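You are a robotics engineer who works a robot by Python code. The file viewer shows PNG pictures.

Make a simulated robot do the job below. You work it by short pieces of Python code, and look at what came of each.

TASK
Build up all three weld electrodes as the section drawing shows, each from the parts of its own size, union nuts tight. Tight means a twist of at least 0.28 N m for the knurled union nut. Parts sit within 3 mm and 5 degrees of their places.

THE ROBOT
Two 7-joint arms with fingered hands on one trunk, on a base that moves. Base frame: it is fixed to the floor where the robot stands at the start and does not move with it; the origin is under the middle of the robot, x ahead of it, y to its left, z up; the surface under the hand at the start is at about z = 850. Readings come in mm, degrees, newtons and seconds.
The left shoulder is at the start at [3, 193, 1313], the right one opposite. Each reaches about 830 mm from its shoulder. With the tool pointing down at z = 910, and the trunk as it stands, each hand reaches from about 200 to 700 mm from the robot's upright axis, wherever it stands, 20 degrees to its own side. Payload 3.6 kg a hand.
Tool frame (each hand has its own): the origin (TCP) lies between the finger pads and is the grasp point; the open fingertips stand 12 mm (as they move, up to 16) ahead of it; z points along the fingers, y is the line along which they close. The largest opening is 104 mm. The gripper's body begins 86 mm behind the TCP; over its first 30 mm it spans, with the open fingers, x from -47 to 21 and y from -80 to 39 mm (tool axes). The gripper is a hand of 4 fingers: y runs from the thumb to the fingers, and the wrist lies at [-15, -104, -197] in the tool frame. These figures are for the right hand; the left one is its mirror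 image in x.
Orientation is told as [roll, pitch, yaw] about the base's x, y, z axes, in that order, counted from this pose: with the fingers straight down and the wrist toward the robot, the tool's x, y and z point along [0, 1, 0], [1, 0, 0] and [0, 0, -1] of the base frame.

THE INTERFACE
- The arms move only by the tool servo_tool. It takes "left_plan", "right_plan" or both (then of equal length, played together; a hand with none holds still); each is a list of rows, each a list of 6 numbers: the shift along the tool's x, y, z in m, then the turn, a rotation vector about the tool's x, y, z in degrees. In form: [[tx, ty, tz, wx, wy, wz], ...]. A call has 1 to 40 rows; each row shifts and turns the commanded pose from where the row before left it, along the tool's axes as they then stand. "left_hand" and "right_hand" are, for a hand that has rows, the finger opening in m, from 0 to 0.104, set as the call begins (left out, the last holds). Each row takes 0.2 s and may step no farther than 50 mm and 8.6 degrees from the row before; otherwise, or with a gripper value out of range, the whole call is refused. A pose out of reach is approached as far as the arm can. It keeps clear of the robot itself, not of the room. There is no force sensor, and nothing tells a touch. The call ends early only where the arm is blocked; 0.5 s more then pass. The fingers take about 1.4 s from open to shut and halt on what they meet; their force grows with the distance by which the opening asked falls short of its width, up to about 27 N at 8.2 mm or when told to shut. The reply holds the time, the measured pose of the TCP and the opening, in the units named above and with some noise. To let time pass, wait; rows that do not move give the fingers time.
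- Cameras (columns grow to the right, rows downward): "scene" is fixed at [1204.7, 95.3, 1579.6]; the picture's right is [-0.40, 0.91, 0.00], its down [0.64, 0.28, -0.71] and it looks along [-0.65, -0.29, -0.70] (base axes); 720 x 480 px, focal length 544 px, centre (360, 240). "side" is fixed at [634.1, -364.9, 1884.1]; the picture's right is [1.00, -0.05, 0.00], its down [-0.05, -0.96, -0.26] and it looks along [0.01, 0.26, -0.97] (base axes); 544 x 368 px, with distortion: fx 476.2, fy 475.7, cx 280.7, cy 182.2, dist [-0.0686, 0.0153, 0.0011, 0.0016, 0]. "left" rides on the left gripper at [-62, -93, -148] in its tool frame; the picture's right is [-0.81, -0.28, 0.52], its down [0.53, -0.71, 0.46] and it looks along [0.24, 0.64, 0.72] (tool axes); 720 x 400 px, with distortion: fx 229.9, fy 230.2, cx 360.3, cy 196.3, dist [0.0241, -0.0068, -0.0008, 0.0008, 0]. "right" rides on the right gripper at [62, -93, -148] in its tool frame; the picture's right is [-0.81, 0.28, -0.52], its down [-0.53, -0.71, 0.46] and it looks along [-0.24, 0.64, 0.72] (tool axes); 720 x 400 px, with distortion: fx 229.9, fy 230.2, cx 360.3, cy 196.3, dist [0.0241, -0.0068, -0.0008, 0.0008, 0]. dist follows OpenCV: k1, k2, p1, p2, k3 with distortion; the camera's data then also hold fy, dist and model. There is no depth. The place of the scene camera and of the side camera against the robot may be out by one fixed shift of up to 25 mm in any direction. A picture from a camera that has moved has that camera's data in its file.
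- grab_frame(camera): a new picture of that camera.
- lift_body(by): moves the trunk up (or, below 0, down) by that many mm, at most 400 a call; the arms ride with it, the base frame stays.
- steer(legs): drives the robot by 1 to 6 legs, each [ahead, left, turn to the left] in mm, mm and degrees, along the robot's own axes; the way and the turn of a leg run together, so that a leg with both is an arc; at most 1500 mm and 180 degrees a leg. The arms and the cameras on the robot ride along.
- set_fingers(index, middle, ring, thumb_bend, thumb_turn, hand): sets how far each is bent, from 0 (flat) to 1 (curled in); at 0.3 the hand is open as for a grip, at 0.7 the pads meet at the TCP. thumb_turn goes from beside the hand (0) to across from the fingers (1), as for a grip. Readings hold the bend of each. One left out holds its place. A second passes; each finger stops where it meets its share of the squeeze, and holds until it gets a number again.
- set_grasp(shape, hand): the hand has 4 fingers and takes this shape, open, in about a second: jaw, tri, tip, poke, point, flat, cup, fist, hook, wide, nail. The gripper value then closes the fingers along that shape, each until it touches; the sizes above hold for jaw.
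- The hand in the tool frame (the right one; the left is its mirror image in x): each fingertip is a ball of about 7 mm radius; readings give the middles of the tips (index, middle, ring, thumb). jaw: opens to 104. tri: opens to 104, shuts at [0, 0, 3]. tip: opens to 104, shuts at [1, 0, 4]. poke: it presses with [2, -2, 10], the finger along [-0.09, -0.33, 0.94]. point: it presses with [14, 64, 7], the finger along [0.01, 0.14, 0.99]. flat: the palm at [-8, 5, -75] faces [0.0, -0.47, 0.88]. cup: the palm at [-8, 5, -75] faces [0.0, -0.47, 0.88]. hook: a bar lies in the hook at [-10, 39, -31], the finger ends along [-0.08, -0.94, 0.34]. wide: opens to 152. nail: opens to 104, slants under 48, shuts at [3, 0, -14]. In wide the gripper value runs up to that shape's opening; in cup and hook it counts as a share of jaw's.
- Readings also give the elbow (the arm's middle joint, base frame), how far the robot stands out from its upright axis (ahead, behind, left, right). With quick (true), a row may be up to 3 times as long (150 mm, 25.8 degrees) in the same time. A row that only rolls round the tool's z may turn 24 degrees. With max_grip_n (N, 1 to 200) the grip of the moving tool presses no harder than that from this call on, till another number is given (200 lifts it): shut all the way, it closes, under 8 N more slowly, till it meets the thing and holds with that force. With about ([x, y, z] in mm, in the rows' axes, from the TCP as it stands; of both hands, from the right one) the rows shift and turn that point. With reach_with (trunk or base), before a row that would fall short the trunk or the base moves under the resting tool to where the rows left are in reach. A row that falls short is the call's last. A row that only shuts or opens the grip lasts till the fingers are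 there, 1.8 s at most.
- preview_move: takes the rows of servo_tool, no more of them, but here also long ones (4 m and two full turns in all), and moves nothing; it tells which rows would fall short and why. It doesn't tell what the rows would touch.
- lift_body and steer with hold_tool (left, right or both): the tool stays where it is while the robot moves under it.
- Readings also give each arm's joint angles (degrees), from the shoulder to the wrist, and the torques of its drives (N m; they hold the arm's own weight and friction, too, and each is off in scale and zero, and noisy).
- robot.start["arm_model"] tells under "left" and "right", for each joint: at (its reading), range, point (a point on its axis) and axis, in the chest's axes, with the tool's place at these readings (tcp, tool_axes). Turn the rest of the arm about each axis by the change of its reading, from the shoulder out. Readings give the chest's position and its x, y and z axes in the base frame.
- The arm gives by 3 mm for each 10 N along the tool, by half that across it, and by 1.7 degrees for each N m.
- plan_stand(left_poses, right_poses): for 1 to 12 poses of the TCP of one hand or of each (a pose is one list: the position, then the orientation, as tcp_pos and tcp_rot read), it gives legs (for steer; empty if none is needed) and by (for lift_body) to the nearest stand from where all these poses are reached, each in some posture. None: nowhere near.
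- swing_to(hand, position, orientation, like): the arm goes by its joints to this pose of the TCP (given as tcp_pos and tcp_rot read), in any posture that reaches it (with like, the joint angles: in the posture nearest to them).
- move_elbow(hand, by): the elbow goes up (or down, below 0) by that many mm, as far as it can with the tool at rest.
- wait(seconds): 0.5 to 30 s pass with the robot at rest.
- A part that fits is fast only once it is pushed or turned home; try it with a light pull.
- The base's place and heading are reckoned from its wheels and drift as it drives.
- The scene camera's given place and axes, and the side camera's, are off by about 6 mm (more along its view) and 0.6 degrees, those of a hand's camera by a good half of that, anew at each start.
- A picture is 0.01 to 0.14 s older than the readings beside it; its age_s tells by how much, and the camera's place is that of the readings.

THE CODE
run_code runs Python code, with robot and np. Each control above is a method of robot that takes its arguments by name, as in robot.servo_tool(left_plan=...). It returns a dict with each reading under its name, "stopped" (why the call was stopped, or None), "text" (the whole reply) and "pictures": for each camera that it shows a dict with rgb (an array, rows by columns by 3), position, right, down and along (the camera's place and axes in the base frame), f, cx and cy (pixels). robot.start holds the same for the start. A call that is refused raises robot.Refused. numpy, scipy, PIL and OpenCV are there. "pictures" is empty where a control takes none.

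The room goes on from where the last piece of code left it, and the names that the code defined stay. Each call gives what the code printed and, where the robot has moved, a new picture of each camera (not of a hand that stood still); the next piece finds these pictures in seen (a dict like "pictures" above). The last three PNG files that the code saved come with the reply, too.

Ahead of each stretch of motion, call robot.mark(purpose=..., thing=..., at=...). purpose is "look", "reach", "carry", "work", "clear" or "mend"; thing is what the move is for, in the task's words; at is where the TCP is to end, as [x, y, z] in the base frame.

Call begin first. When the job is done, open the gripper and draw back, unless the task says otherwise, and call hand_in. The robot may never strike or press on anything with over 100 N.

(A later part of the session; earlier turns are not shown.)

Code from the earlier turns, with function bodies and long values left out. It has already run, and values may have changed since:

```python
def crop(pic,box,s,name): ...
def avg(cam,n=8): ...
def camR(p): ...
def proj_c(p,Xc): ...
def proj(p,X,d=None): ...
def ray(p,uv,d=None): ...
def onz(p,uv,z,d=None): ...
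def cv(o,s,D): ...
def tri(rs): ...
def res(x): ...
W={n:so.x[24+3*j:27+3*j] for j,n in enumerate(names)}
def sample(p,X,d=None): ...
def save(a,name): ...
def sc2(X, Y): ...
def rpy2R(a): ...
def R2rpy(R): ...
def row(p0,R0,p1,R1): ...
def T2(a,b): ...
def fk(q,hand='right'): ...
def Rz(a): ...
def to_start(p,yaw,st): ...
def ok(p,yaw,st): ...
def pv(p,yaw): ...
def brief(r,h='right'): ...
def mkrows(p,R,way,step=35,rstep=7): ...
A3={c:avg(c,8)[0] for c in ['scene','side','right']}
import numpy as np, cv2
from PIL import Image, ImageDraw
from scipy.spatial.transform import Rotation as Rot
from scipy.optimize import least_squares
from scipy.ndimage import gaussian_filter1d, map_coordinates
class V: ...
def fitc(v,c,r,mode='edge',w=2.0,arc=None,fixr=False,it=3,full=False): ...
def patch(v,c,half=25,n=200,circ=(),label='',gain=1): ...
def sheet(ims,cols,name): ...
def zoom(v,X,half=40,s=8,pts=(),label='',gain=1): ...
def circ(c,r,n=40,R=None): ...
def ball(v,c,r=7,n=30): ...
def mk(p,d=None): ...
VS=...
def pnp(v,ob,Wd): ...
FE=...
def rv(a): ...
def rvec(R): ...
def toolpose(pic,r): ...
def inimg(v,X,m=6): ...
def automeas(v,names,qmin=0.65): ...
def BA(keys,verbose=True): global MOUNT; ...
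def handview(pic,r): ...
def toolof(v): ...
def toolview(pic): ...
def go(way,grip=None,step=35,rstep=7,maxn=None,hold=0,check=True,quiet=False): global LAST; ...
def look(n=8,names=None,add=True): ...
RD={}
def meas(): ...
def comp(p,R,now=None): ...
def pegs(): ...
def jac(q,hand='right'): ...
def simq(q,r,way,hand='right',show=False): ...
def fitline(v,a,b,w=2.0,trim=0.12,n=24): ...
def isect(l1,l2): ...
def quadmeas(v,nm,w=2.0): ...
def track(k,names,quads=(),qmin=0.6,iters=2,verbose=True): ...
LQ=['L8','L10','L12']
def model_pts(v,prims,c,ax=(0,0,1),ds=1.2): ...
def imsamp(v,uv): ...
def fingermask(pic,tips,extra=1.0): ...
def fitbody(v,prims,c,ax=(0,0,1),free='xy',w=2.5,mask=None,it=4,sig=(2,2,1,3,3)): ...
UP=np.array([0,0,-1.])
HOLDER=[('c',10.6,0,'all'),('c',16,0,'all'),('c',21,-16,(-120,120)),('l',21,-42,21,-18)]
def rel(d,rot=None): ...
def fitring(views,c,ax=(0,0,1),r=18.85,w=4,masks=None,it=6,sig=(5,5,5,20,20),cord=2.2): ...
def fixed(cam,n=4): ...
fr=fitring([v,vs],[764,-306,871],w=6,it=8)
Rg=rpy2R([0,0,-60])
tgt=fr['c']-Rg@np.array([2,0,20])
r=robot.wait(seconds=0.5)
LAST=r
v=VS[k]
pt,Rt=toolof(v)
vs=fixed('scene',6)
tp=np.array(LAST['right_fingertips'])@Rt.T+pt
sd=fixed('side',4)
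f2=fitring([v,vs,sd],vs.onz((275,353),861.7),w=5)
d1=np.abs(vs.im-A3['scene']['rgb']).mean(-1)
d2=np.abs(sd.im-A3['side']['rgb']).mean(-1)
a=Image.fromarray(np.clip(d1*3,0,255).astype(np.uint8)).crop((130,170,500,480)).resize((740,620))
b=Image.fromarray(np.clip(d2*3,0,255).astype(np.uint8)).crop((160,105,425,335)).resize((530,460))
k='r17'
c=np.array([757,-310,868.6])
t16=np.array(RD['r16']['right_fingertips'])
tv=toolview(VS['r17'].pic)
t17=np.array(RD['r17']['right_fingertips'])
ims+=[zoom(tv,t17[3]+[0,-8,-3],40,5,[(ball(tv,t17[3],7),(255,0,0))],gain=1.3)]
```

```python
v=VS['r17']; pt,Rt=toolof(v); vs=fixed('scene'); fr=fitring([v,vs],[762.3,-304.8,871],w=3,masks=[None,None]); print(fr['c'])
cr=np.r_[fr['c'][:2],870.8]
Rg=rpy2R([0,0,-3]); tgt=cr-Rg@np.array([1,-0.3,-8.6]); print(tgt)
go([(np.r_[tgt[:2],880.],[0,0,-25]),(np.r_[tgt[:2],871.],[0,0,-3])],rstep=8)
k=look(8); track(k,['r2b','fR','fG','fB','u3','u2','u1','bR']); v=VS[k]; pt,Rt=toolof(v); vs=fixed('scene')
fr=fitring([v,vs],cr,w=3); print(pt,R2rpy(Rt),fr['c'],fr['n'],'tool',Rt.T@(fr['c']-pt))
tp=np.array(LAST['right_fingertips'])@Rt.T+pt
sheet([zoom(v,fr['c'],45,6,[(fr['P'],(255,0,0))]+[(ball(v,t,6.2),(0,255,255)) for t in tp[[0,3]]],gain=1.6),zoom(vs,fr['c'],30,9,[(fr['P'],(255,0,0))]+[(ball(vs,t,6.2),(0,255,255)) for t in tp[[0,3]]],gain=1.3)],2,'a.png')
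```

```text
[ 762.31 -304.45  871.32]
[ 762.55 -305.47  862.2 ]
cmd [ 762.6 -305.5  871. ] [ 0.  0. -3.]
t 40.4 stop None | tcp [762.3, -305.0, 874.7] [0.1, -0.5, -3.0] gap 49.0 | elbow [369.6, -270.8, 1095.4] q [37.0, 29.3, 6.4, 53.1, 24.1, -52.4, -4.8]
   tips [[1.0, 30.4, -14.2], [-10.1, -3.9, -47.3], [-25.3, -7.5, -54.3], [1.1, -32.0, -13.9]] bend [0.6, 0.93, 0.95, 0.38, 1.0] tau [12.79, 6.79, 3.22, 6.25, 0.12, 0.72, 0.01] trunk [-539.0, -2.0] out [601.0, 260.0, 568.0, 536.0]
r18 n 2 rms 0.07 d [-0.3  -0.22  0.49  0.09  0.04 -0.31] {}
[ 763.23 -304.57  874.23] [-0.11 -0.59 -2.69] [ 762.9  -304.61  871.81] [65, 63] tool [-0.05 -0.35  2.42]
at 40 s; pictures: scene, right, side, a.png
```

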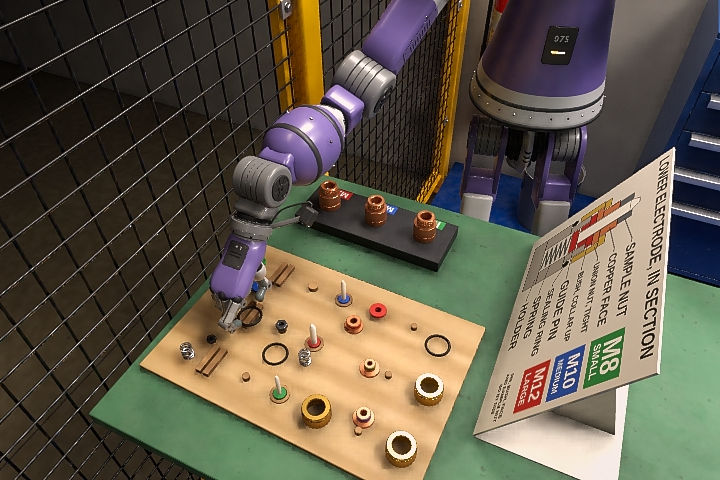

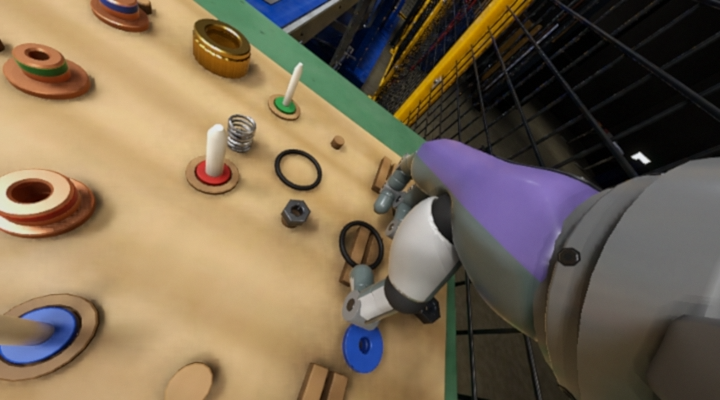

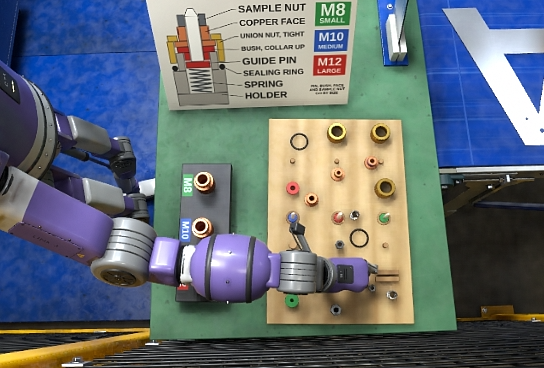

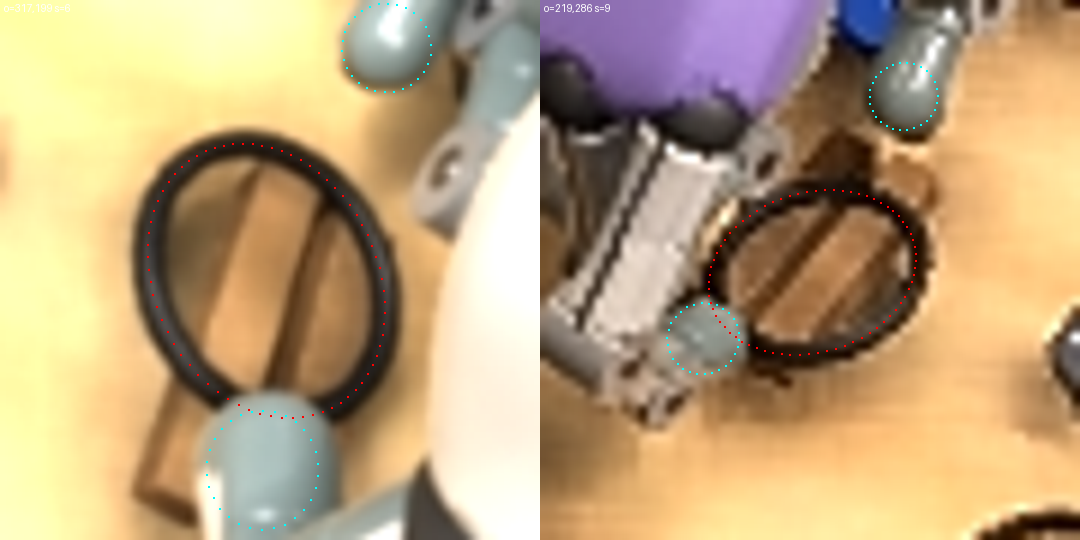

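```python
cr=fr['c']-[0,0,0.5]; tgt=cr-Rg@np.array([0.9,-0.3,-8.8]); print(tgt)
go([comp(tgt,Rg,(pt,Rt))],step=5)
go([],grip=0,maxn=5,hold=1,check=False)
def ringcheck(c,names=('r2b','fR','fG','fB','u3','u2','u1','bR','bB'),quads=(),w=4,img=True):
    global v,vs,pt,Rt,fr,k
    k=look(8); track(k,names,quads); v=VS[k]; pt,Rt=toolof(v); vs=fixed('scene')
    if c is None: c=pt+Rt@RT
    fr=fitring([v,vs],c,w=w); print('tcp',pt,R2rpy(Rt),'ring',fr['c'],fr['n'],'tool',Rt.T@(fr['c']-pt),Rt.T@fr['ax'])
    tp=np.array(LAST['right_fingertips'])@Rt.T+pt
    if img: sheet([zoom(v,fr['c'],40,6,[(fr['P'],(255,0,0))]+[(ball(v,t,6.2),(0,255,255)) for t in tp[[0,3]]],gain=1.5),zoom(vs,fr['c'],27,9,[(fr['P'],(255,0,0))]+[(ball(vs,t,6.2),(0,255,255)) for t in tp[[0,3]]],gain=1.3)],2,'a.png')
ringcheck(cr)
```

```text
[ 763.15 -305.53  862.51]
cmd [ 762.5 -306.4  859.3] [ 0.1  0.6 -3.3]
t 41.3 stop None | tcp [761.7, -305.6, 861.7] [0.4, 0.1, -3.0] gap 49.0 | elbow [373.6, -268.8, 1100.2] q [38.4, 29.0, 6.2, 49.1, 24.6, -50.5, -6.1]
   tips [[1.0, 30.4, -14.2], [-10.1, -3.9, -47.3], [-25.3, -7.5, -54.3], [1.1, -32.0, -13.9]] bend [0.6, 0.93, 0.95, 0.38, 1.0] tau [13.01, 6.2, 2.06, 5.76, 0.01, 0.59, 0.0] trunk [-539.0, -2.0] out [602.0, 260.0, 568.0, 537.0]
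cmd [ 762.5 -306.4  859.3] [ 0.1  0.6 -3.3]
t 42.6 stop None | tcp [761.8, -304.5, 861.4] [0.4, 0.1, -3.0] gap 34.9 | elbow [373.6, -268.8, 1100.2] q [38.3, 29.0, 6.2, 49.1, 24.6, -50.4, -6.1]
   tips [[2.3, 24.1, -14.8], [-9.3, -4.3, -51.3], [-24.6, -6.9, -58.9], [2.0, -27.1, -15.3]] bend [0.68, 0.96, 0.98, 0.46, 1.0] tau [12.76, 6.77, 2.35, 6.54, 0.1, 0.44, -0.02] trunk [-539.0, -2.0] out [598.0, 260.0, 568.0, 537.0]
r19 n 4 rms 0.32 d [-0.26  0.1   0.46  0.08  0.03 -0.07] {'r2b': [0.6, -0.5]}
tcp [ 762.67 -304.8   861.18] [ 0.34 -0.   -3.  ] ring [ 762.15 -304.25  871.09] [63, 59] tool [ 0.58 -0.55 -9.91] [-0.02  0.   -1.  ]
at 43 s; pictures: scene, right, side, a.png
```

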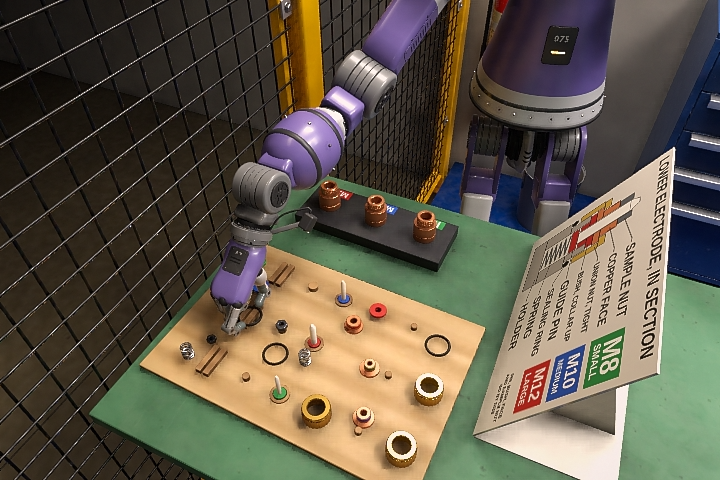

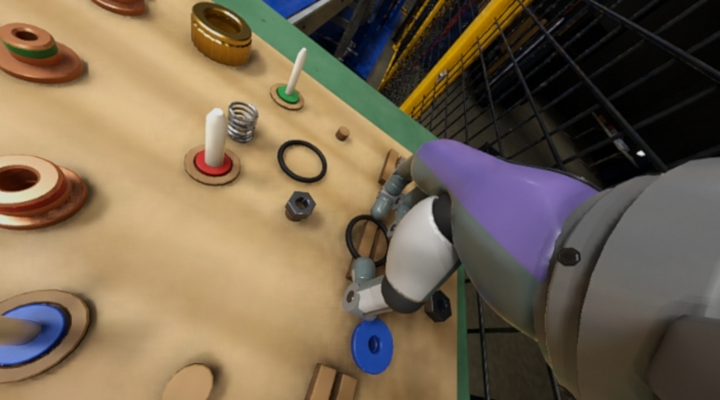

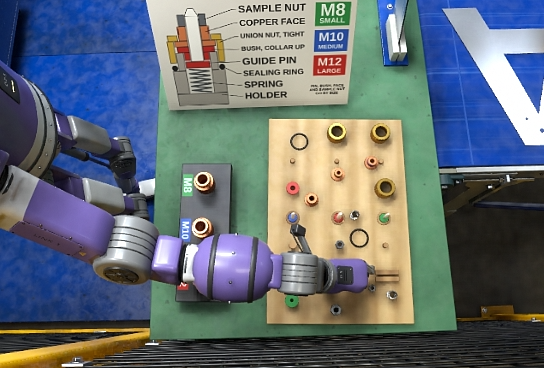

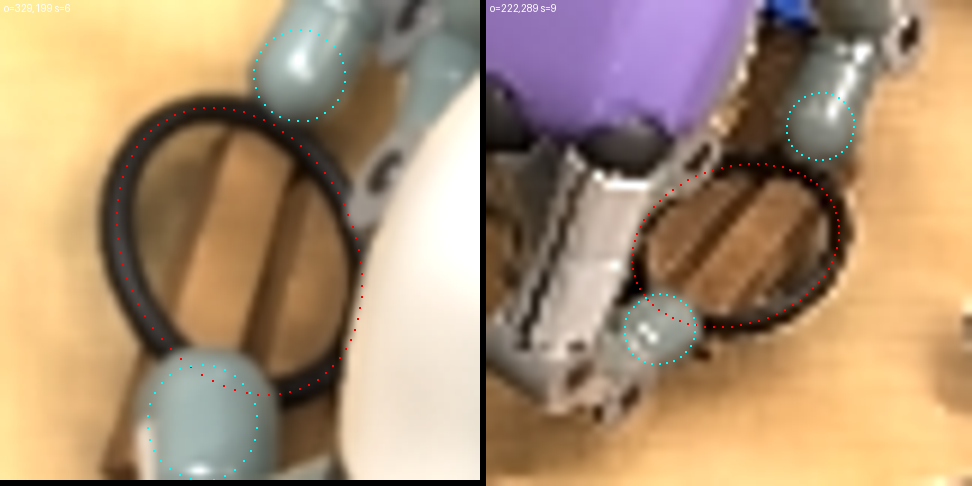

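```python
robot.mark(purpose='carry',thing='sealing ring',at=[466,-301,905])
go([rel([0,0,24])+(8,)])
RT=np.array([0.6,-0.5,-9.5]); ringcheck(None)
```

```text
cmd [ 762.5 -306.4  883.3] [ 0.1  0.6 -3.3]
t 43.6 stop None | tcp [761.2, -305.6, 885.1] [0.4, 0.0, -3.0] gap 34.5 | elbow [371.6, -273.7, 1101.6] q [37.1, 29.9, 6.6, 55.0, 24.3, -55.1, -4.1]
   tips [[1.7, 23.8, -13.2], [-9.3, -2.7, -56.8], [-25.9, -5.4, -64.4], [2.0, -27.1, -15.3]] bend [0.68, 0.99, 1.0, 0.46, 1.0] tau [12.75, 7.61, 2.87, 6.15, 0.12, 0.58, -0.05] trunk [-539.0, -2.0] out [597.0, 260.0, 568.0, 538.0]
r20 n 5 rms 0.29 d [ 0.34  0.97  1.05  0.27 -0.03  0.1 ] {'r2b': [0.2, -0.6]}
tcp [ 762.26 -306.08  884.41] [ 0.51 -0.23 -2.92] ring [ 761.64 -305.07  894.78] [64, 65] tool [  1.07  -0.64 -10.36] [ 0.01  0.02 -1.  ]
at 44 s; pictures: scene, right, side, a.png
```

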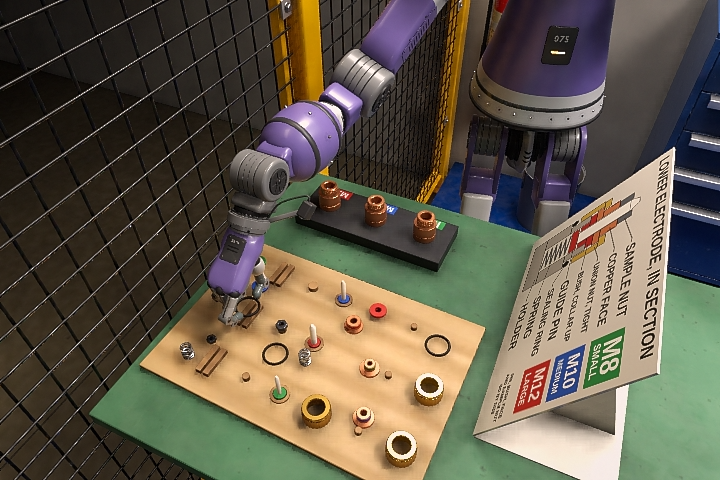

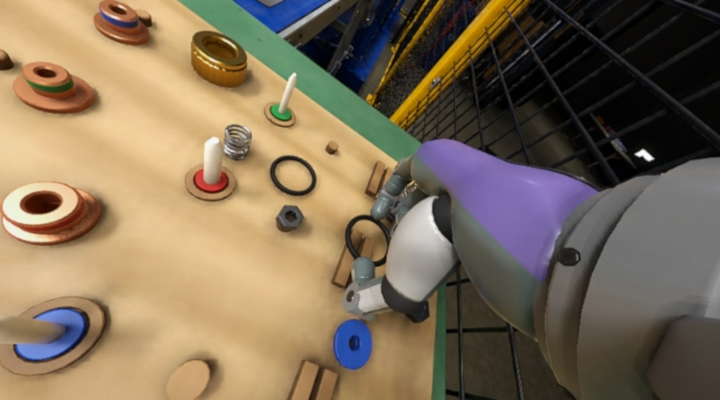

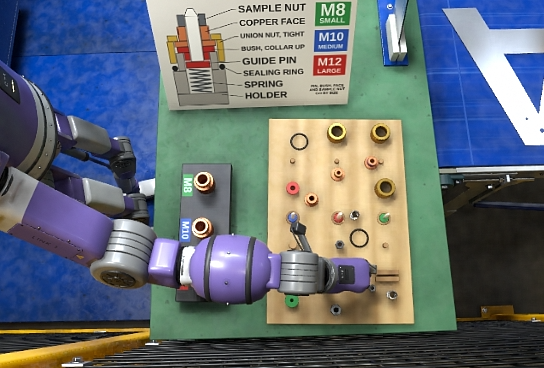

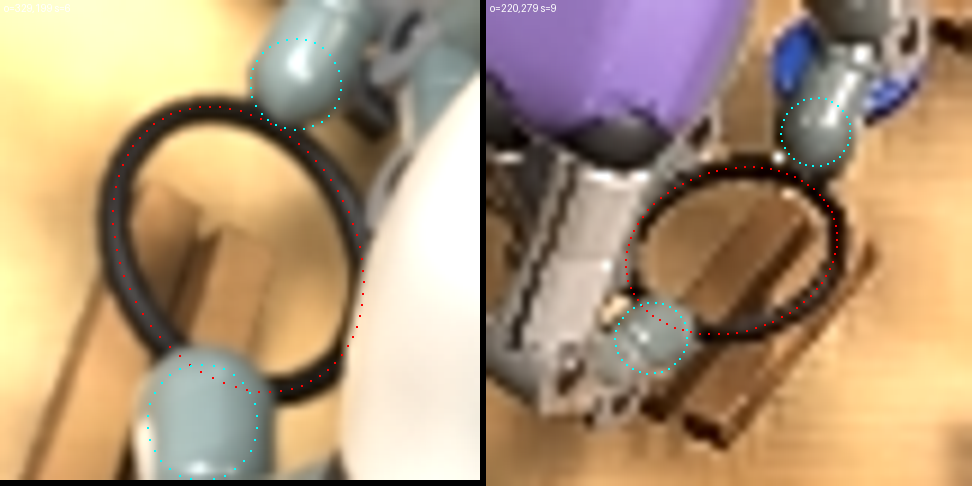

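```python
go([([745,-305,908],[0,0.3,-3.3],25),([640,-304,938],[0,0.3,-5],40),([500,-302,940],[-0.2,0.3,-8],40),([467,-302,928],[-0.2,0.3,-8],17)])
RT=np.array([1.0,-0.6,-10.2]); ringcheck(None,['h8','h10','bR','r2b'],LQ,img=False)
tv=toolview(v.pic); hT=Rt.T@(W['h12']-pt); print('holder',hT)
sheet([zoom(v,fr['c'],45,7,[(fr['P'],(255,0,0)),(model_pts(v,HOLDER,W['h12'])[0],(0,255,0))],gain=1.8),zoom(vs,fr['c'],26,12,[(fr['P'],(255,0,0)),(model_pts(vs,HOLDER,W['h12'])[0],(0,255,0))],gain=1.5)],2,'a.png')
```

```text
cmd [ 467. -302.  928.] [-0.2  0.3 -8. ]
t 46.5 stop None | tcp [465.2, -300.7, 926.8] [0.1, -0.2, -7.8] gap 34.4 | elbow [78.0, -313.9, 1054.0] q [-25.1, 19.5, 32.6, 131.3, 25.1, -72.3, 13.1]
   tips [[1.7, 23.8, -13.2], [-9.3, -2.7, -56.8], [-25.9, -5.4, -64.4], [1.4, -26.4, -14.2]] bend [0.68, 0.99, 1.0, 0.46, 1.0] tau [0.18, 4.39, 4.2, 6.04, -0.08, 0.54, 0.02] trunk [-539.0, -2.0] out [479.0, 260.0, 568.0, 456.0]
r21 n 13 rms 0.26 d [ 0.49 -0.56  0.89  0.02  0.05 -0.05] {'L12c': [-1.0, -0.6]}
tcp [ 466.48 -301.1   927.17] [ 0.02 -0.26 -7.82] ring [ 466.19 -300.34  936.78] [63, 62] tool [ 0.71 -0.35 -9.61] [ 0.06  0.02 -1.  ]
holder [ 0.18 -0.77 -1.78]
at 46 s; pictures: scene, right, side, a.png
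```

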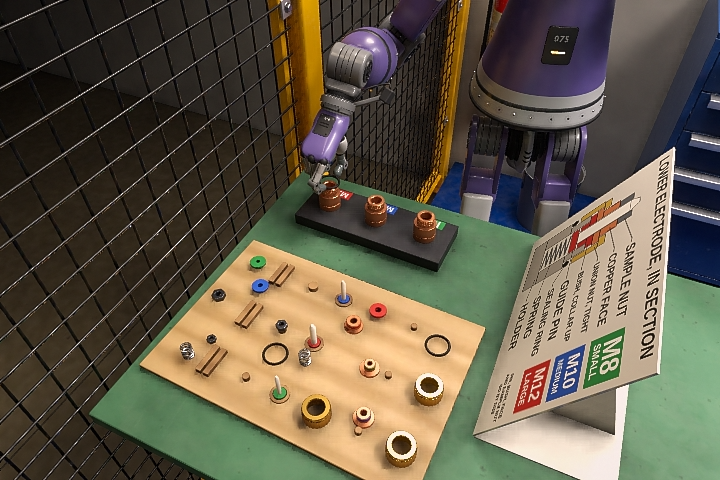

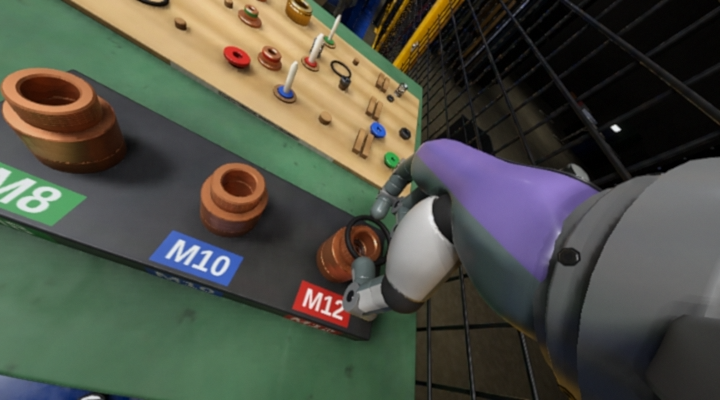

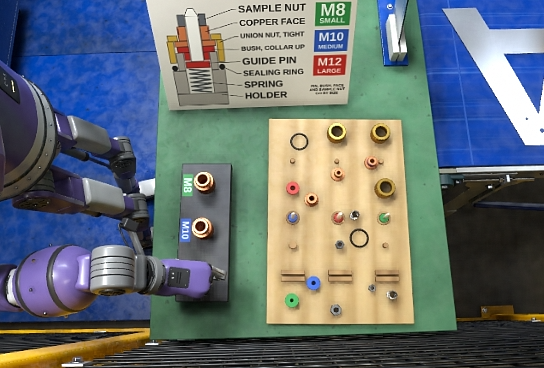

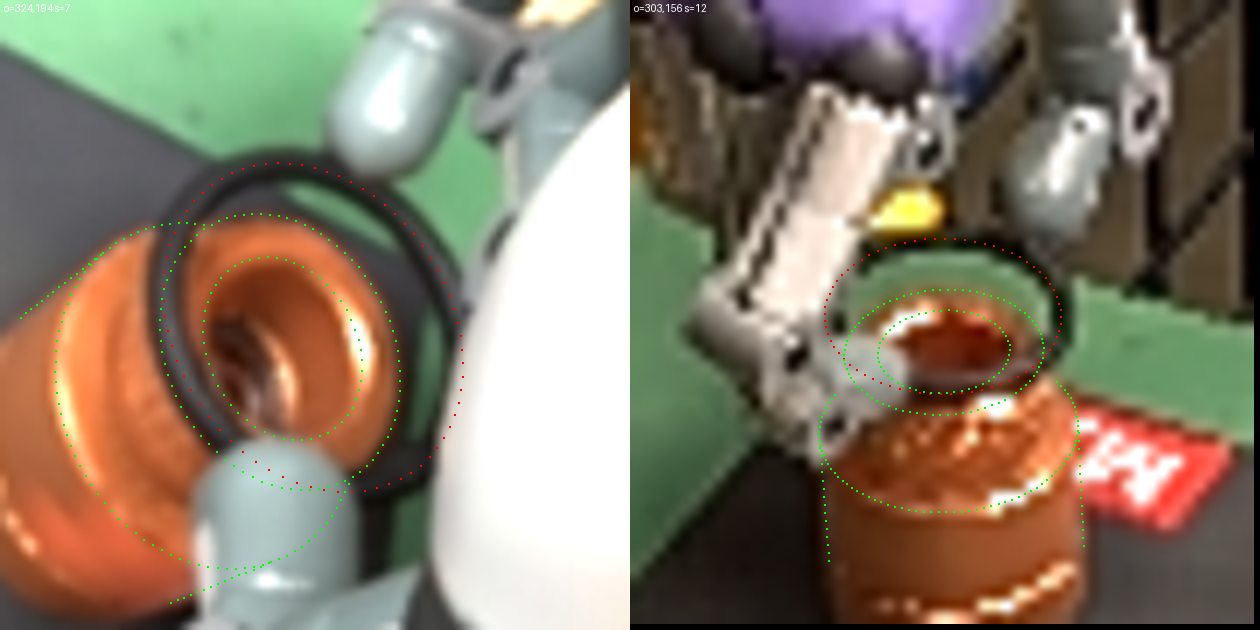

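```python
track(k,['h8','h10','bR','r2b'],['L8','L10']); v=VS[k]; pt,Rt=toolof(v); hT=Rt.T@(W['h12']-pt); print(hT)
def addmask(m,v,P,r):
    for p in P: cv2.fillConvexPoly(m,(v.proj(ball(v,p,r,12))*4).astype(np.int32),1)
    return m
f1=fitring([tv],[0.8,-0.4,-9.9],UP,w=3,sig=(5,5,0.4,20,20)); print(f1['c'],f1['ax'],f1['n'])
m=addmask(np.zeros((1600,2880),np.uint8),tv,f1['P'],3.2); addmask(m,tv,[np.array(LAST['right_fingertips'][3])+[0,-i,-i*0.4] for i in range(0,16,3)],9)
fh=fitbody(tv,HOLDER,hT,Rt.T@[0,0,1],mask=m); print(fh['c'],fh['n'],fh['inl'])
sheet([zoom(tv,f1['c'],42,7,[(f1['P'],(255,0,0)),(fh['P'],(0,255,0))],gain=1.5)],1,'a.png')
```

```text
r21 n 9 rms 0.09 d [-0.   -0.08 -0.02 -0.01  0.01 -0.02] {}
[ 0.17 -0.79 -1.73]
[-0.04  0.76 -7.88] [ 0.06 -0.01 -1.  ] [60]
[ 0.13 -1.12 -1.73] 132 0.6363636363636364
at 46 s; pictures: a.png
```

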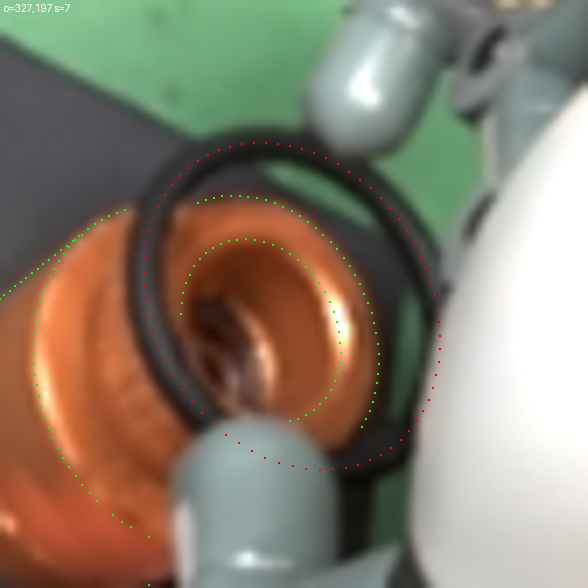

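```python
d=Rt@np.array([-0.7,-0.35,0]); lev=rpy2R([0,0,-7.82])@Rt.T
go([rel(d+[0,0,-4],lev)+(4,),rel(d+[0,0,-13],lev)+(3,),rel(d+[0,0,-20.3],lev)+(4,)])
ringcheck(None,['h8','h10','bR','r2b'],['L8','L10'],img=False); print('holder',Rt.T@(W['h12']-pt))
sheet([zoom(v,fr['c'],42,7,[(fr['P'],(255,0,0))],gain=1.5),zoom(vs,fr['c'],24,12,[(fr['P'],(255,0,0))],gain=1.5)],2,'a.png')
```

```text
cmd [ 466.6 -302.6  907.7] [-0.2  0.6 -8. ]
t 48.1 stop None | tcp [464.1, -301.0, 907.1] [-0.3, 0.3, -7.8] gap 34.4 | elbow [75.9, -306.8, 1050.9] q [-25.2, 18.5, 31.1, 128.3, 23.6, -69.3, 12.2]
   tips [[1.7, 23.8, -13.2], [-9.3, -2.7, -56.8], [-25.9, -5.4, -64.4], [1.4, -26.4, -14.2]] bend [0.68, 0.99, 1.0, 0.46, 1.0] tau [-0.31, 4.17, 4.07, 6.26, -0.13, 0.69, -0.09] trunk [-539.0, -2.0] out [479.0, 260.0, 568.0, 457.0]
r22 n 8 rms 0.10 d [ 0.92 -0.83  0.95  0.    0.06 -0.07] {}
tcp [ 465.87 -302.09  907.41] [-0.37  0.21 -7.79] ring [ 465.36 -301.1   916.34] [43, 53] tool [ 0.85 -0.68 -8.93] [-0.01  0.05 -1.  ]
holder [  1.11  -0.38 -21.55]
at 48 s; pictures: scene, right, side, a.png
```

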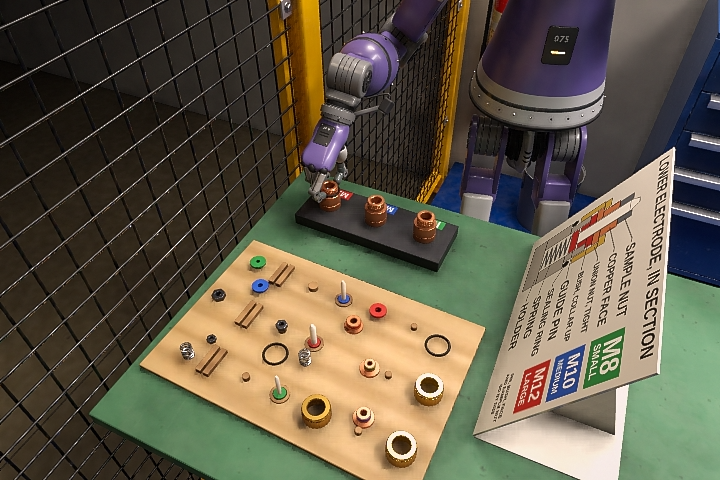

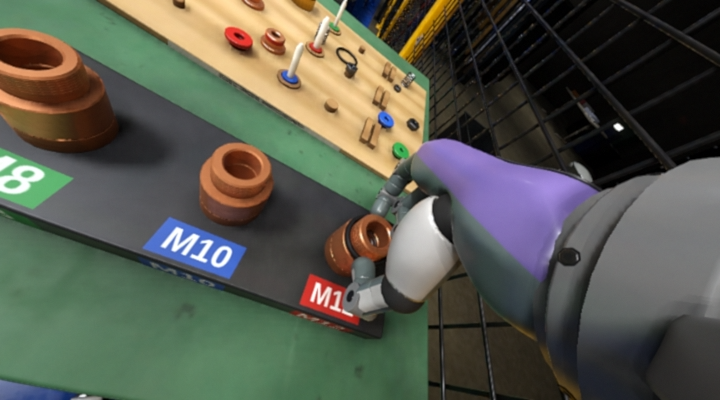

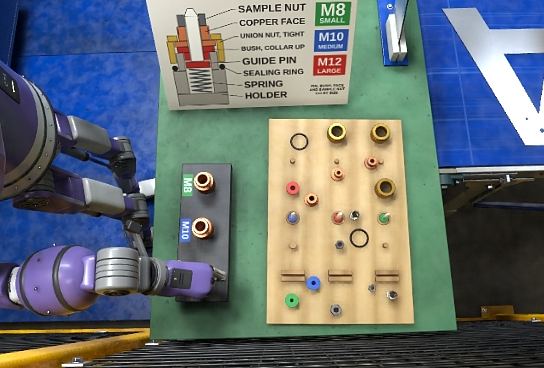

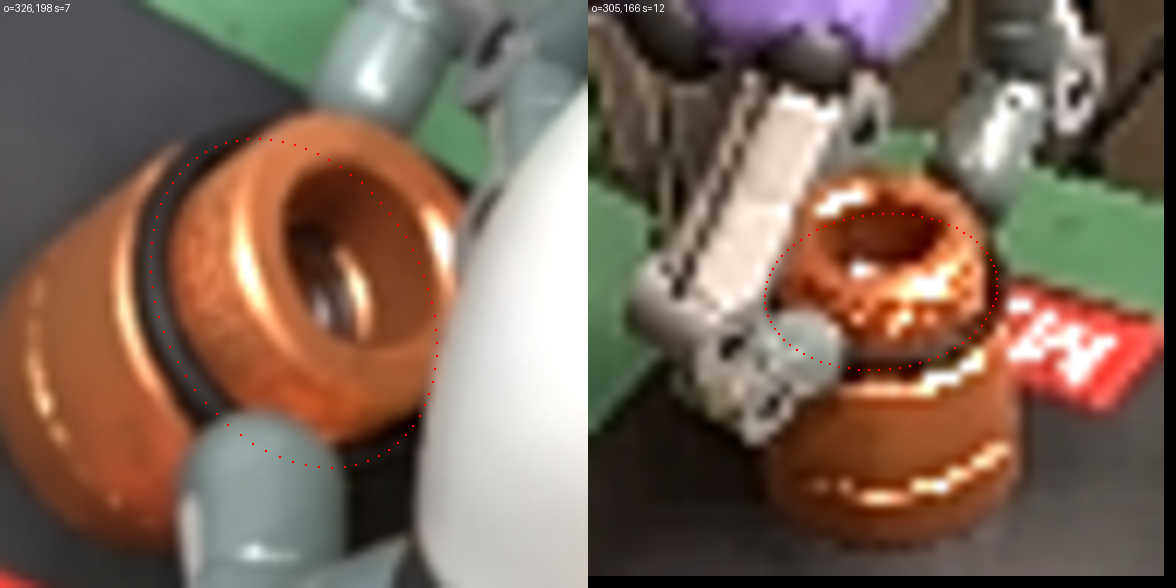

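```python
def onplane(v,uv,axis,val):
    t,d=v.ray(uv); return t+d*(val-t[axis])/d[axis]
print('middle joints',onplane(tv,(324+500/7,194+75/7),0,-2),onplane(tv,(324+505/7,194+255/7),0,-2))
print(W['pR'],W['pB'],W['pG'])
robot.mark(purpose='clear',thing='sealing ring',at=[466,-302,935])
go([],grip=48,hold=1,check=False,quiet=True)
go([rel([0,0,16])+(16,),rel([4,1,36])+(20,)],quiet=True)
k=look(6); track(k,['h8','h10','bR','r2b'],LQ); v=VS[k]; vs=fixed('scene')
fr=fitring([v,vs],W['h12']-[0,0,13.7],w=3); print('ring',fr['c']-W['h12'],fr['ax'])
im1=zoom(v,W['h12']-[0,0,10],35,7,[],gain=1.5)
robot.mark(purpose='reach',thing='guide pin M12',at=[764,-187,883])
go([([520,-282,950],[0,0,-8]),([660,-226,942],[0,0,-8],45),([745,-194,925],[0,0,-8]),([763,-188,908],[0,0,-8],15)],grip=26)
k=look(8); track(k,['r2b','fR','fG','fB','u3','u2','u1','bR','r1']); v=VS[k]; pt,Rt=toolof(v); vs=fixed('scene'); print(pt,R2rpy(Rt))
def PIN(r): return [('c',9.35,6,'all'),('l',r,9,r,43),('l',r,44,2.2,50)]
cb=W['pR']-[0,0,50]
sheet([im1,zoom(v,cb+[0,0,25],35,7,[(model_pts(v,PIN(4.85),cb)[0],(0,255,0))],gain=1.2),zoom(vs,cb+[0,0,25],20,12,[(model_pts(vs,PIN(4.85),cb)[0],(0,255,0))])],3,'a.png')
```

```text
middle joints [ -2.    25.76 -30.55] [ -2.    -2.59 -39.4 ]
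[ 762.46 -185.03  912.83] [ 662.65 -179.8   911.29] [ 861.46 -190.79  910.41]
r23 n 13 rms 0.30 d [ 0.92 -0.23  0.43 -0.    0.03 -0.05] {'L12c': [1.2, 0.5], 'L12d': [-0.6, -0.2]}
ring [ -0.57  -0.48 -12.4 ] [0.03 0.02 1.  ]
cmd [ 763. -188.  908.] [ 0.  0. -8.]
t 53.3 stop None | tcp [760.4, -186.7, 907.0] [0.1, 0.0, -7.8] gap 25.4 | elbow [368.7, -225.1, 1082.0] q [37.1, 20.8, -1.4, 68.9, 7.9, -65.2, 18.2]
   tips [[3.2, 20.9, -13.1], [-8.9, -3.9, -47.8], [-24.9, -6.9, -55.9], [3.8, -21.2, -14.6]] bend [0.71, 0.93, 0.95, 0.5, 1.0] tau [13.74, 3.67, 2.73, 7.05, -0.25, 0.71, 0.02] trunk [-539.0, -2.0] out [625.0, 260.0, 568.0, 424.0]
r24 n 5 rms 0.15 d [ 0.74 -0.71 -0.08  0.15  0.06 -0.03] {}
[ 761.78 -187.05  908.88] [ 0.02 -0.2  -7.76]
at 53 s; pictures: scene, right, side, a.png
```

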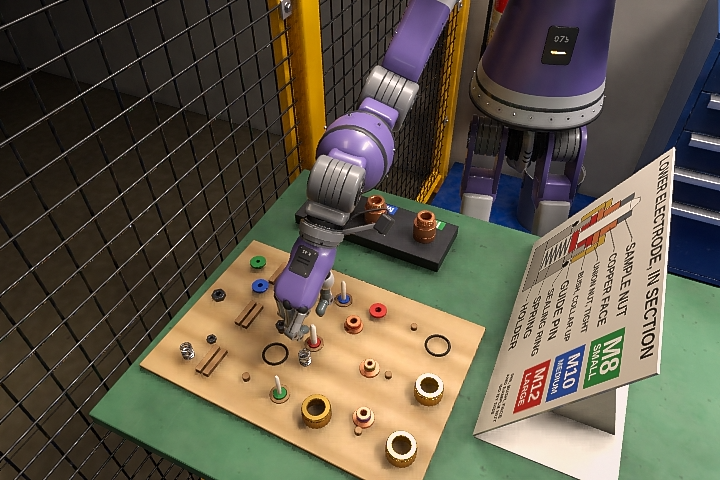

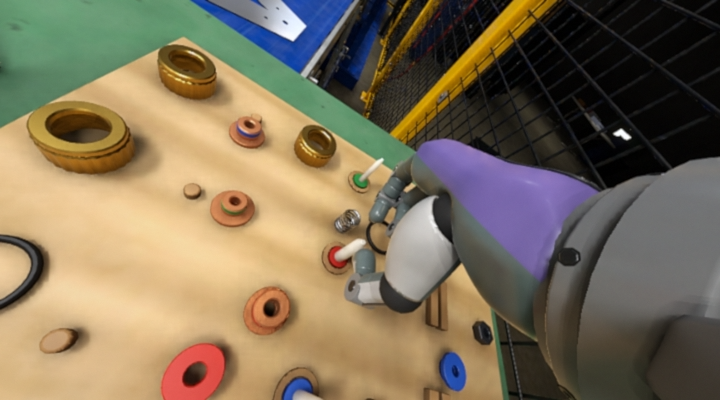

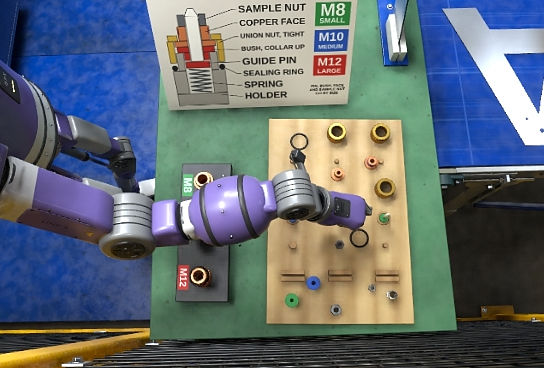

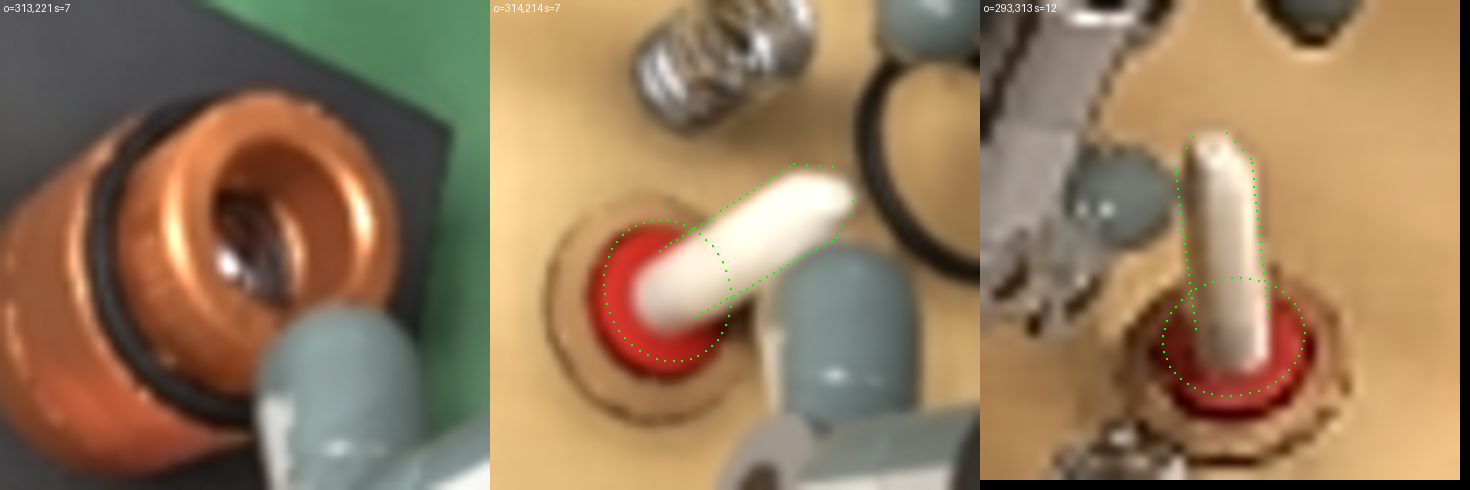

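```python
lib6=r'''
def fitmulti(views,prims,c,ax=(0,0,1),free='xy',w=2.5,masks=None,it=4,sig=(2,2,1,3,3),pr2=None):
    c0=np.array(c,float); ax0=np.array(ax,float); x=np.zeros(5); fr=[i for i,ch in enumerate('xyzab') if ch in free]
    def pose(x): return c0+x[:3],Rot.from_rotvec(np.radians([x[3],x[4],0])).apply(ax0)
    for k in range(it):
        D=[]
        for i,v in enumerate(views):
            pr=prims if (i==0 or pr2 is None) else pr2; hand='dist' in v.pic and v.pic['f']<300; ww=w if hand else max(1.0,w/2); ds=1.2 if hand else 2.5
            P,T=model_pts(v,pr,*pose(x),ds=ds); uv=v.proj(P); t=v.proj(P+T*0.1)-uv; t/=np.linalg.norm(t,axis=1)[:,None]; n=np.stack([-t[:,1],t[:,0]],-1)
            o=np.arange(-ww,ww+1e-6,0.1); U=uv[:,None,:]+n[:,None,:]*o[None,:,None]
            I=(imsamp(v,U)+0.6*imsamp(v,U+t[:,None,:]*0.7)+0.6*imsamp(v,U-t[:,None,:]*0.7))/2.2
            g=np.linalg.norm(gaussian_filter1d(I,1.5,axis=1,order=1,mode='nearest'),axis=-1)*10
            j=g.argmax(1); gm=g.max(1); okk=(j>0)&(j<len(o)-1)&(gm>5)
            if masks and masks[i] is not None:
                mk_=masks[i]; q=np.clip((uv*4).astype(int),0,[mk_.shape[1]-1,mk_.shape[0]-1]); okk&=mk_[q[:,1],q[:,0]]==0
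            D.append((v,pr,ds,uv+n*o[j][:,None],n,okk,np.clip(gm/20,0.3,1)))
        def f(y):
            xx=x.copy(); xx[fr]=y
            return np.r_[np.concatenate([(((v.proj(model_pts(v,pr,*pose(xx),ds=ds)[0])-E)*n).sum(1)*wt)[okk]/0.3 for v,pr,ds,E,n,okk,wt in D]),(xx/np.array(sig)*2)[fr]]
        so=least_squares(f,x[fr],loss='cauchy'); x[fr]=so.x; w=max(1.2,w*0.7)
    cc,aa=pose(x); rs=so.fun[:-len(fr)]*0.3
    return dict(c=cc,ax=aa,x=x,n=[int(d[5].sum()) for d in D],inl=float((np.abs(rs)<0.45).mean()),P=[model_pts(d[0],d[1],cc,aa,ds=d[2])[0][d[5]] for d in D])
def capmask(v,caps):
    m=np.zeros((v.im.shape[0]*4,v.im.shape[1]*4),np.uint8)
    for a,b,r in caps:
        pts=np.vstack([v.proj(ball(v,a,r)),v.proj(ball(v,b,r))]); cv2.fillConvexPoly(m,cv2.convexHull((pts*4).astype(np.int32)),1)
    return m
def handmasks(v,vs,r):
    """hand view: thumb; scene view: all the fingers"""
    pt,Rt=toolof(v); tp=np.array(r['right_fingertips'],float); Wd=lambda p: pt+Rt@np.array(p,float); t=tp[3]
    if r['right_shape']=='nail': th=[(Wd(t),Wd(t+[0,-16,-7]),8.4),(Wd(t+[0,-16,-7]),Wd([0,-55,-48]),11)]; fi=[(Wd(tp[0]),Wd(tp[0]+[0,15,-5]),7.5),(Wd(tp[0]+[0,15,-5]),Wd(tp[0]+[0,32,-22]),9),(Wd(tp[0]+[0,32,-22]),Wd([0,40,-60]),10)]
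    else:
        th=[(Wd(t),Wd(t+[0,-7,-14]),8.4),(Wd(t+[0,-7,-14]),Wd([0,-0.45*abs(t[1])-30,-40]),10.5)]; fi=[]
        for i in (0,1):
            if tp[i][2]>-20: fi+=[(Wd(tp[i]),Wd(tp[i]+[0,9,-14]),7.5),(Wd(tp[i]+[0,9,-14]),Wd(tp[i]+[0,22,-45]),9.5)]
    return [capmask(v,th),capmask(vs,fi)]
def show(views,f,c,half=(36,20),s=(7,12.6),gain=1.3,extra=None,name='a.png',more=()):
    sheet([zoom(v,c,half[i],s[i],[(f['P'][i],(0,255,0))]+([(extra[i],(255,0,0))] if extra else []),gain=gain) for i,v in enumerate(views)]+list(more),len(views)+len(more),name)
'''
open('lib6.py','w').write(lib6); exec(lib6)
def PIN(r,L=50): return [('c',9.35,6,(-125,125)),('c',r,6,(-70,70)),('l',r,8,r,L-7),('l',r,L-5.5,2.4,L-0.5),('c',2.2,L,'far')]
ms=handmasks(v,vs,LAST)
for L in [50,52]:
    f=fitmulti([v,vs],PIN(4.7,L),[762.7,-185.2,860.5],free='xyz',masks=ms,sig=(2,2,3,1,1)); print(L,f['c'],f['n'],f['inl'],Rt.T@(f['c']-pt))
show([v,vs],f,f['c']+[0,0,25],gain=1.0)
```

```text
50 [ 762.08 -185.47  860.51] [85, 47] 0.75 [ 1.58 -0.09 48.38]
52 [ 761.88 -185.27  858.8 ] [87, 50] 0.5401459854014599 [ 1.75 -0.32 50.08]
at 53 s; pictures: a.png
```

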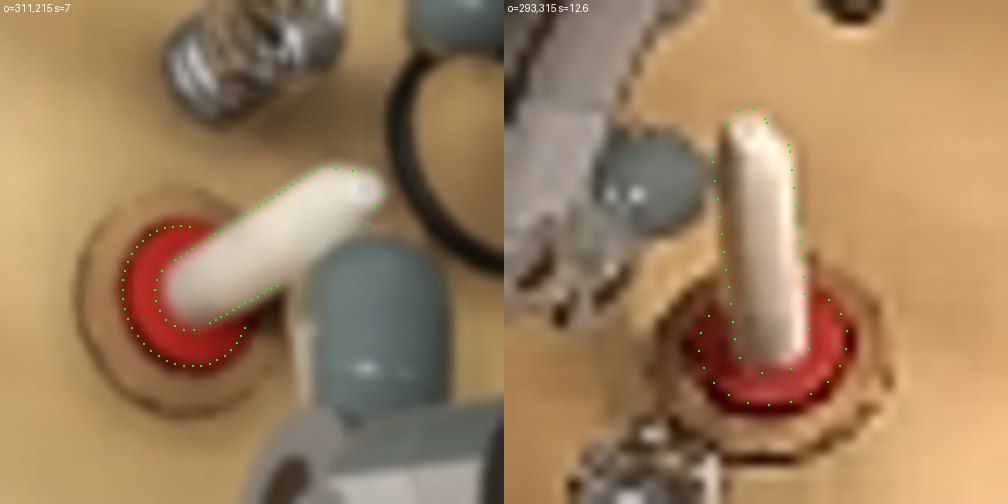

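```python
Rg=rpy2R([0,0,-8]); tgt=f['c']-Rg@np.array([3.0,0.5,21.5]); print(tgt)
go([comp(tgt,Rg,(pt,Rt))],step=12,quiet=True)
go([],grip=0,maxn=5,hold=1,check=False)
robot.mark(purpose='carry',thing='guide pin M12',at=[466,-303,940])
go([rel([0,0,8])+(8,),rel([0,0,26])+(18,)])
def views(names=('r2b','fR','fG','fB','u3','u2','u1','bR','r1','bB'),quads=(),n=8):
    global v,vs,pt,Rt,k,ms
    k=look(n); track(k,names,quads); v=VS[k]; pt,Rt=toolof(v); vs=fixed('scene'); ms=handmasks(v,vs,LAST); print('tcp',pt,R2rpy(Rt))
def held(prims,cT,axT=UP,free='xyzab',sig=(1.5,1.5,0.7,3,3),w=2.5,both=True,pr2=None):
    f=fitmulti([v,vs] if both else [v],prims,pt+Rt@np.array(cT,float),Rt@np.array(axT,float),free=free,masks=ms,sig=sig,w=w,pr2=pr2)
    f['cT']=Rt.T@(f['c']-pt); f['aT']=Rt.T@f['ax']; print('held',f['c'],'tool',f['cT'],np.round(f['aT'],3).tolist(),f['n'],'%.2f'%f['inl']); return f
views()
def PINH(r,L=50): return [('c',9.35,6,(90,270)),('c',9.35,0,'near'),('l',9.35,0.5,9.35,5.5),('c',r,6,(-70,70)),('l',r,8,r,L-7),('l',r,L-5.5,2.4,L-0.5),('c',2.2,L,'far')]
f=held(PINH(4.7),[3,0.5,21.5]); show([v,vs],f,f['c']+[0,0,25],gain=1.2)
```

```text
[ 760.97 -188.17  880.3 ]
cmd [ 762.2 -189.1  879.4] [-0.   0.2 -8.2]
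t 56.1 stop None | tcp [761.7, -188.7, 881.1] [0.2, -0.2, -8.2] gap 4.7 | elbow [366.6, -218.8, 1077.6] q [36.5, 19.9, -1.5, 64.6, 6.8, -60.1, 18.8]
   tips [[4.0, 8.1, -12.9], [-8.3, -3.7, -52.3], [-24.5, -7.0, -59.8], [3.4, -12.8, -15.1]] bend [0.75, 0.96, 0.98, 0.5, 1.0] tau [13.73, 3.84, 2.47, 6.39, -0.04, 0.38, -0.09] trunk [-539.0, -2.0] out [615.0, 260.0, 568.0, 425.0]
cmd [ 762.2 -189.1  905.4] [-0.   0.2 -8.2]
t 57.0 stop None | tcp [760.8, -188.6, 906.9] [0.2, -0.1, -8.2] gap 4.6 | elbow [368.1, -223.5, 1077.4] q [36.6, 20.7, -1.1, 69.2, 7.5, -64.9, 18.6]
   tips [[4.0, 8.1, -12.9], [-8.5, -4.5, -54.7], [-24.6, -5.6, -61.0], [3.4, -12.8, -15.1]] bend [0.75, 0.97, 0.99, 0.5, 1.0] tau [14.96, 3.88, 2.79, 6.56, -0.1, 0.67, -0.06] trunk [-539.0, -2.0] out [613.0, 260.0, 568.0, 426.0]
r25 n 6 rms 0.20 d [-0.05  0.62 -0.3   0.1   0.1  -0.02] {}
tcp [ 760.31 -189.    906.85] [ 0.07 -0.29 -8.27]
held [ 757.85 -186.02  886.55] tool [ 2.57 -2.96 20.3 ] [0.007, 0.008, -1.0] [76, 43] 0.71
at 57 s; pictures: scene, right, side, a.png
```

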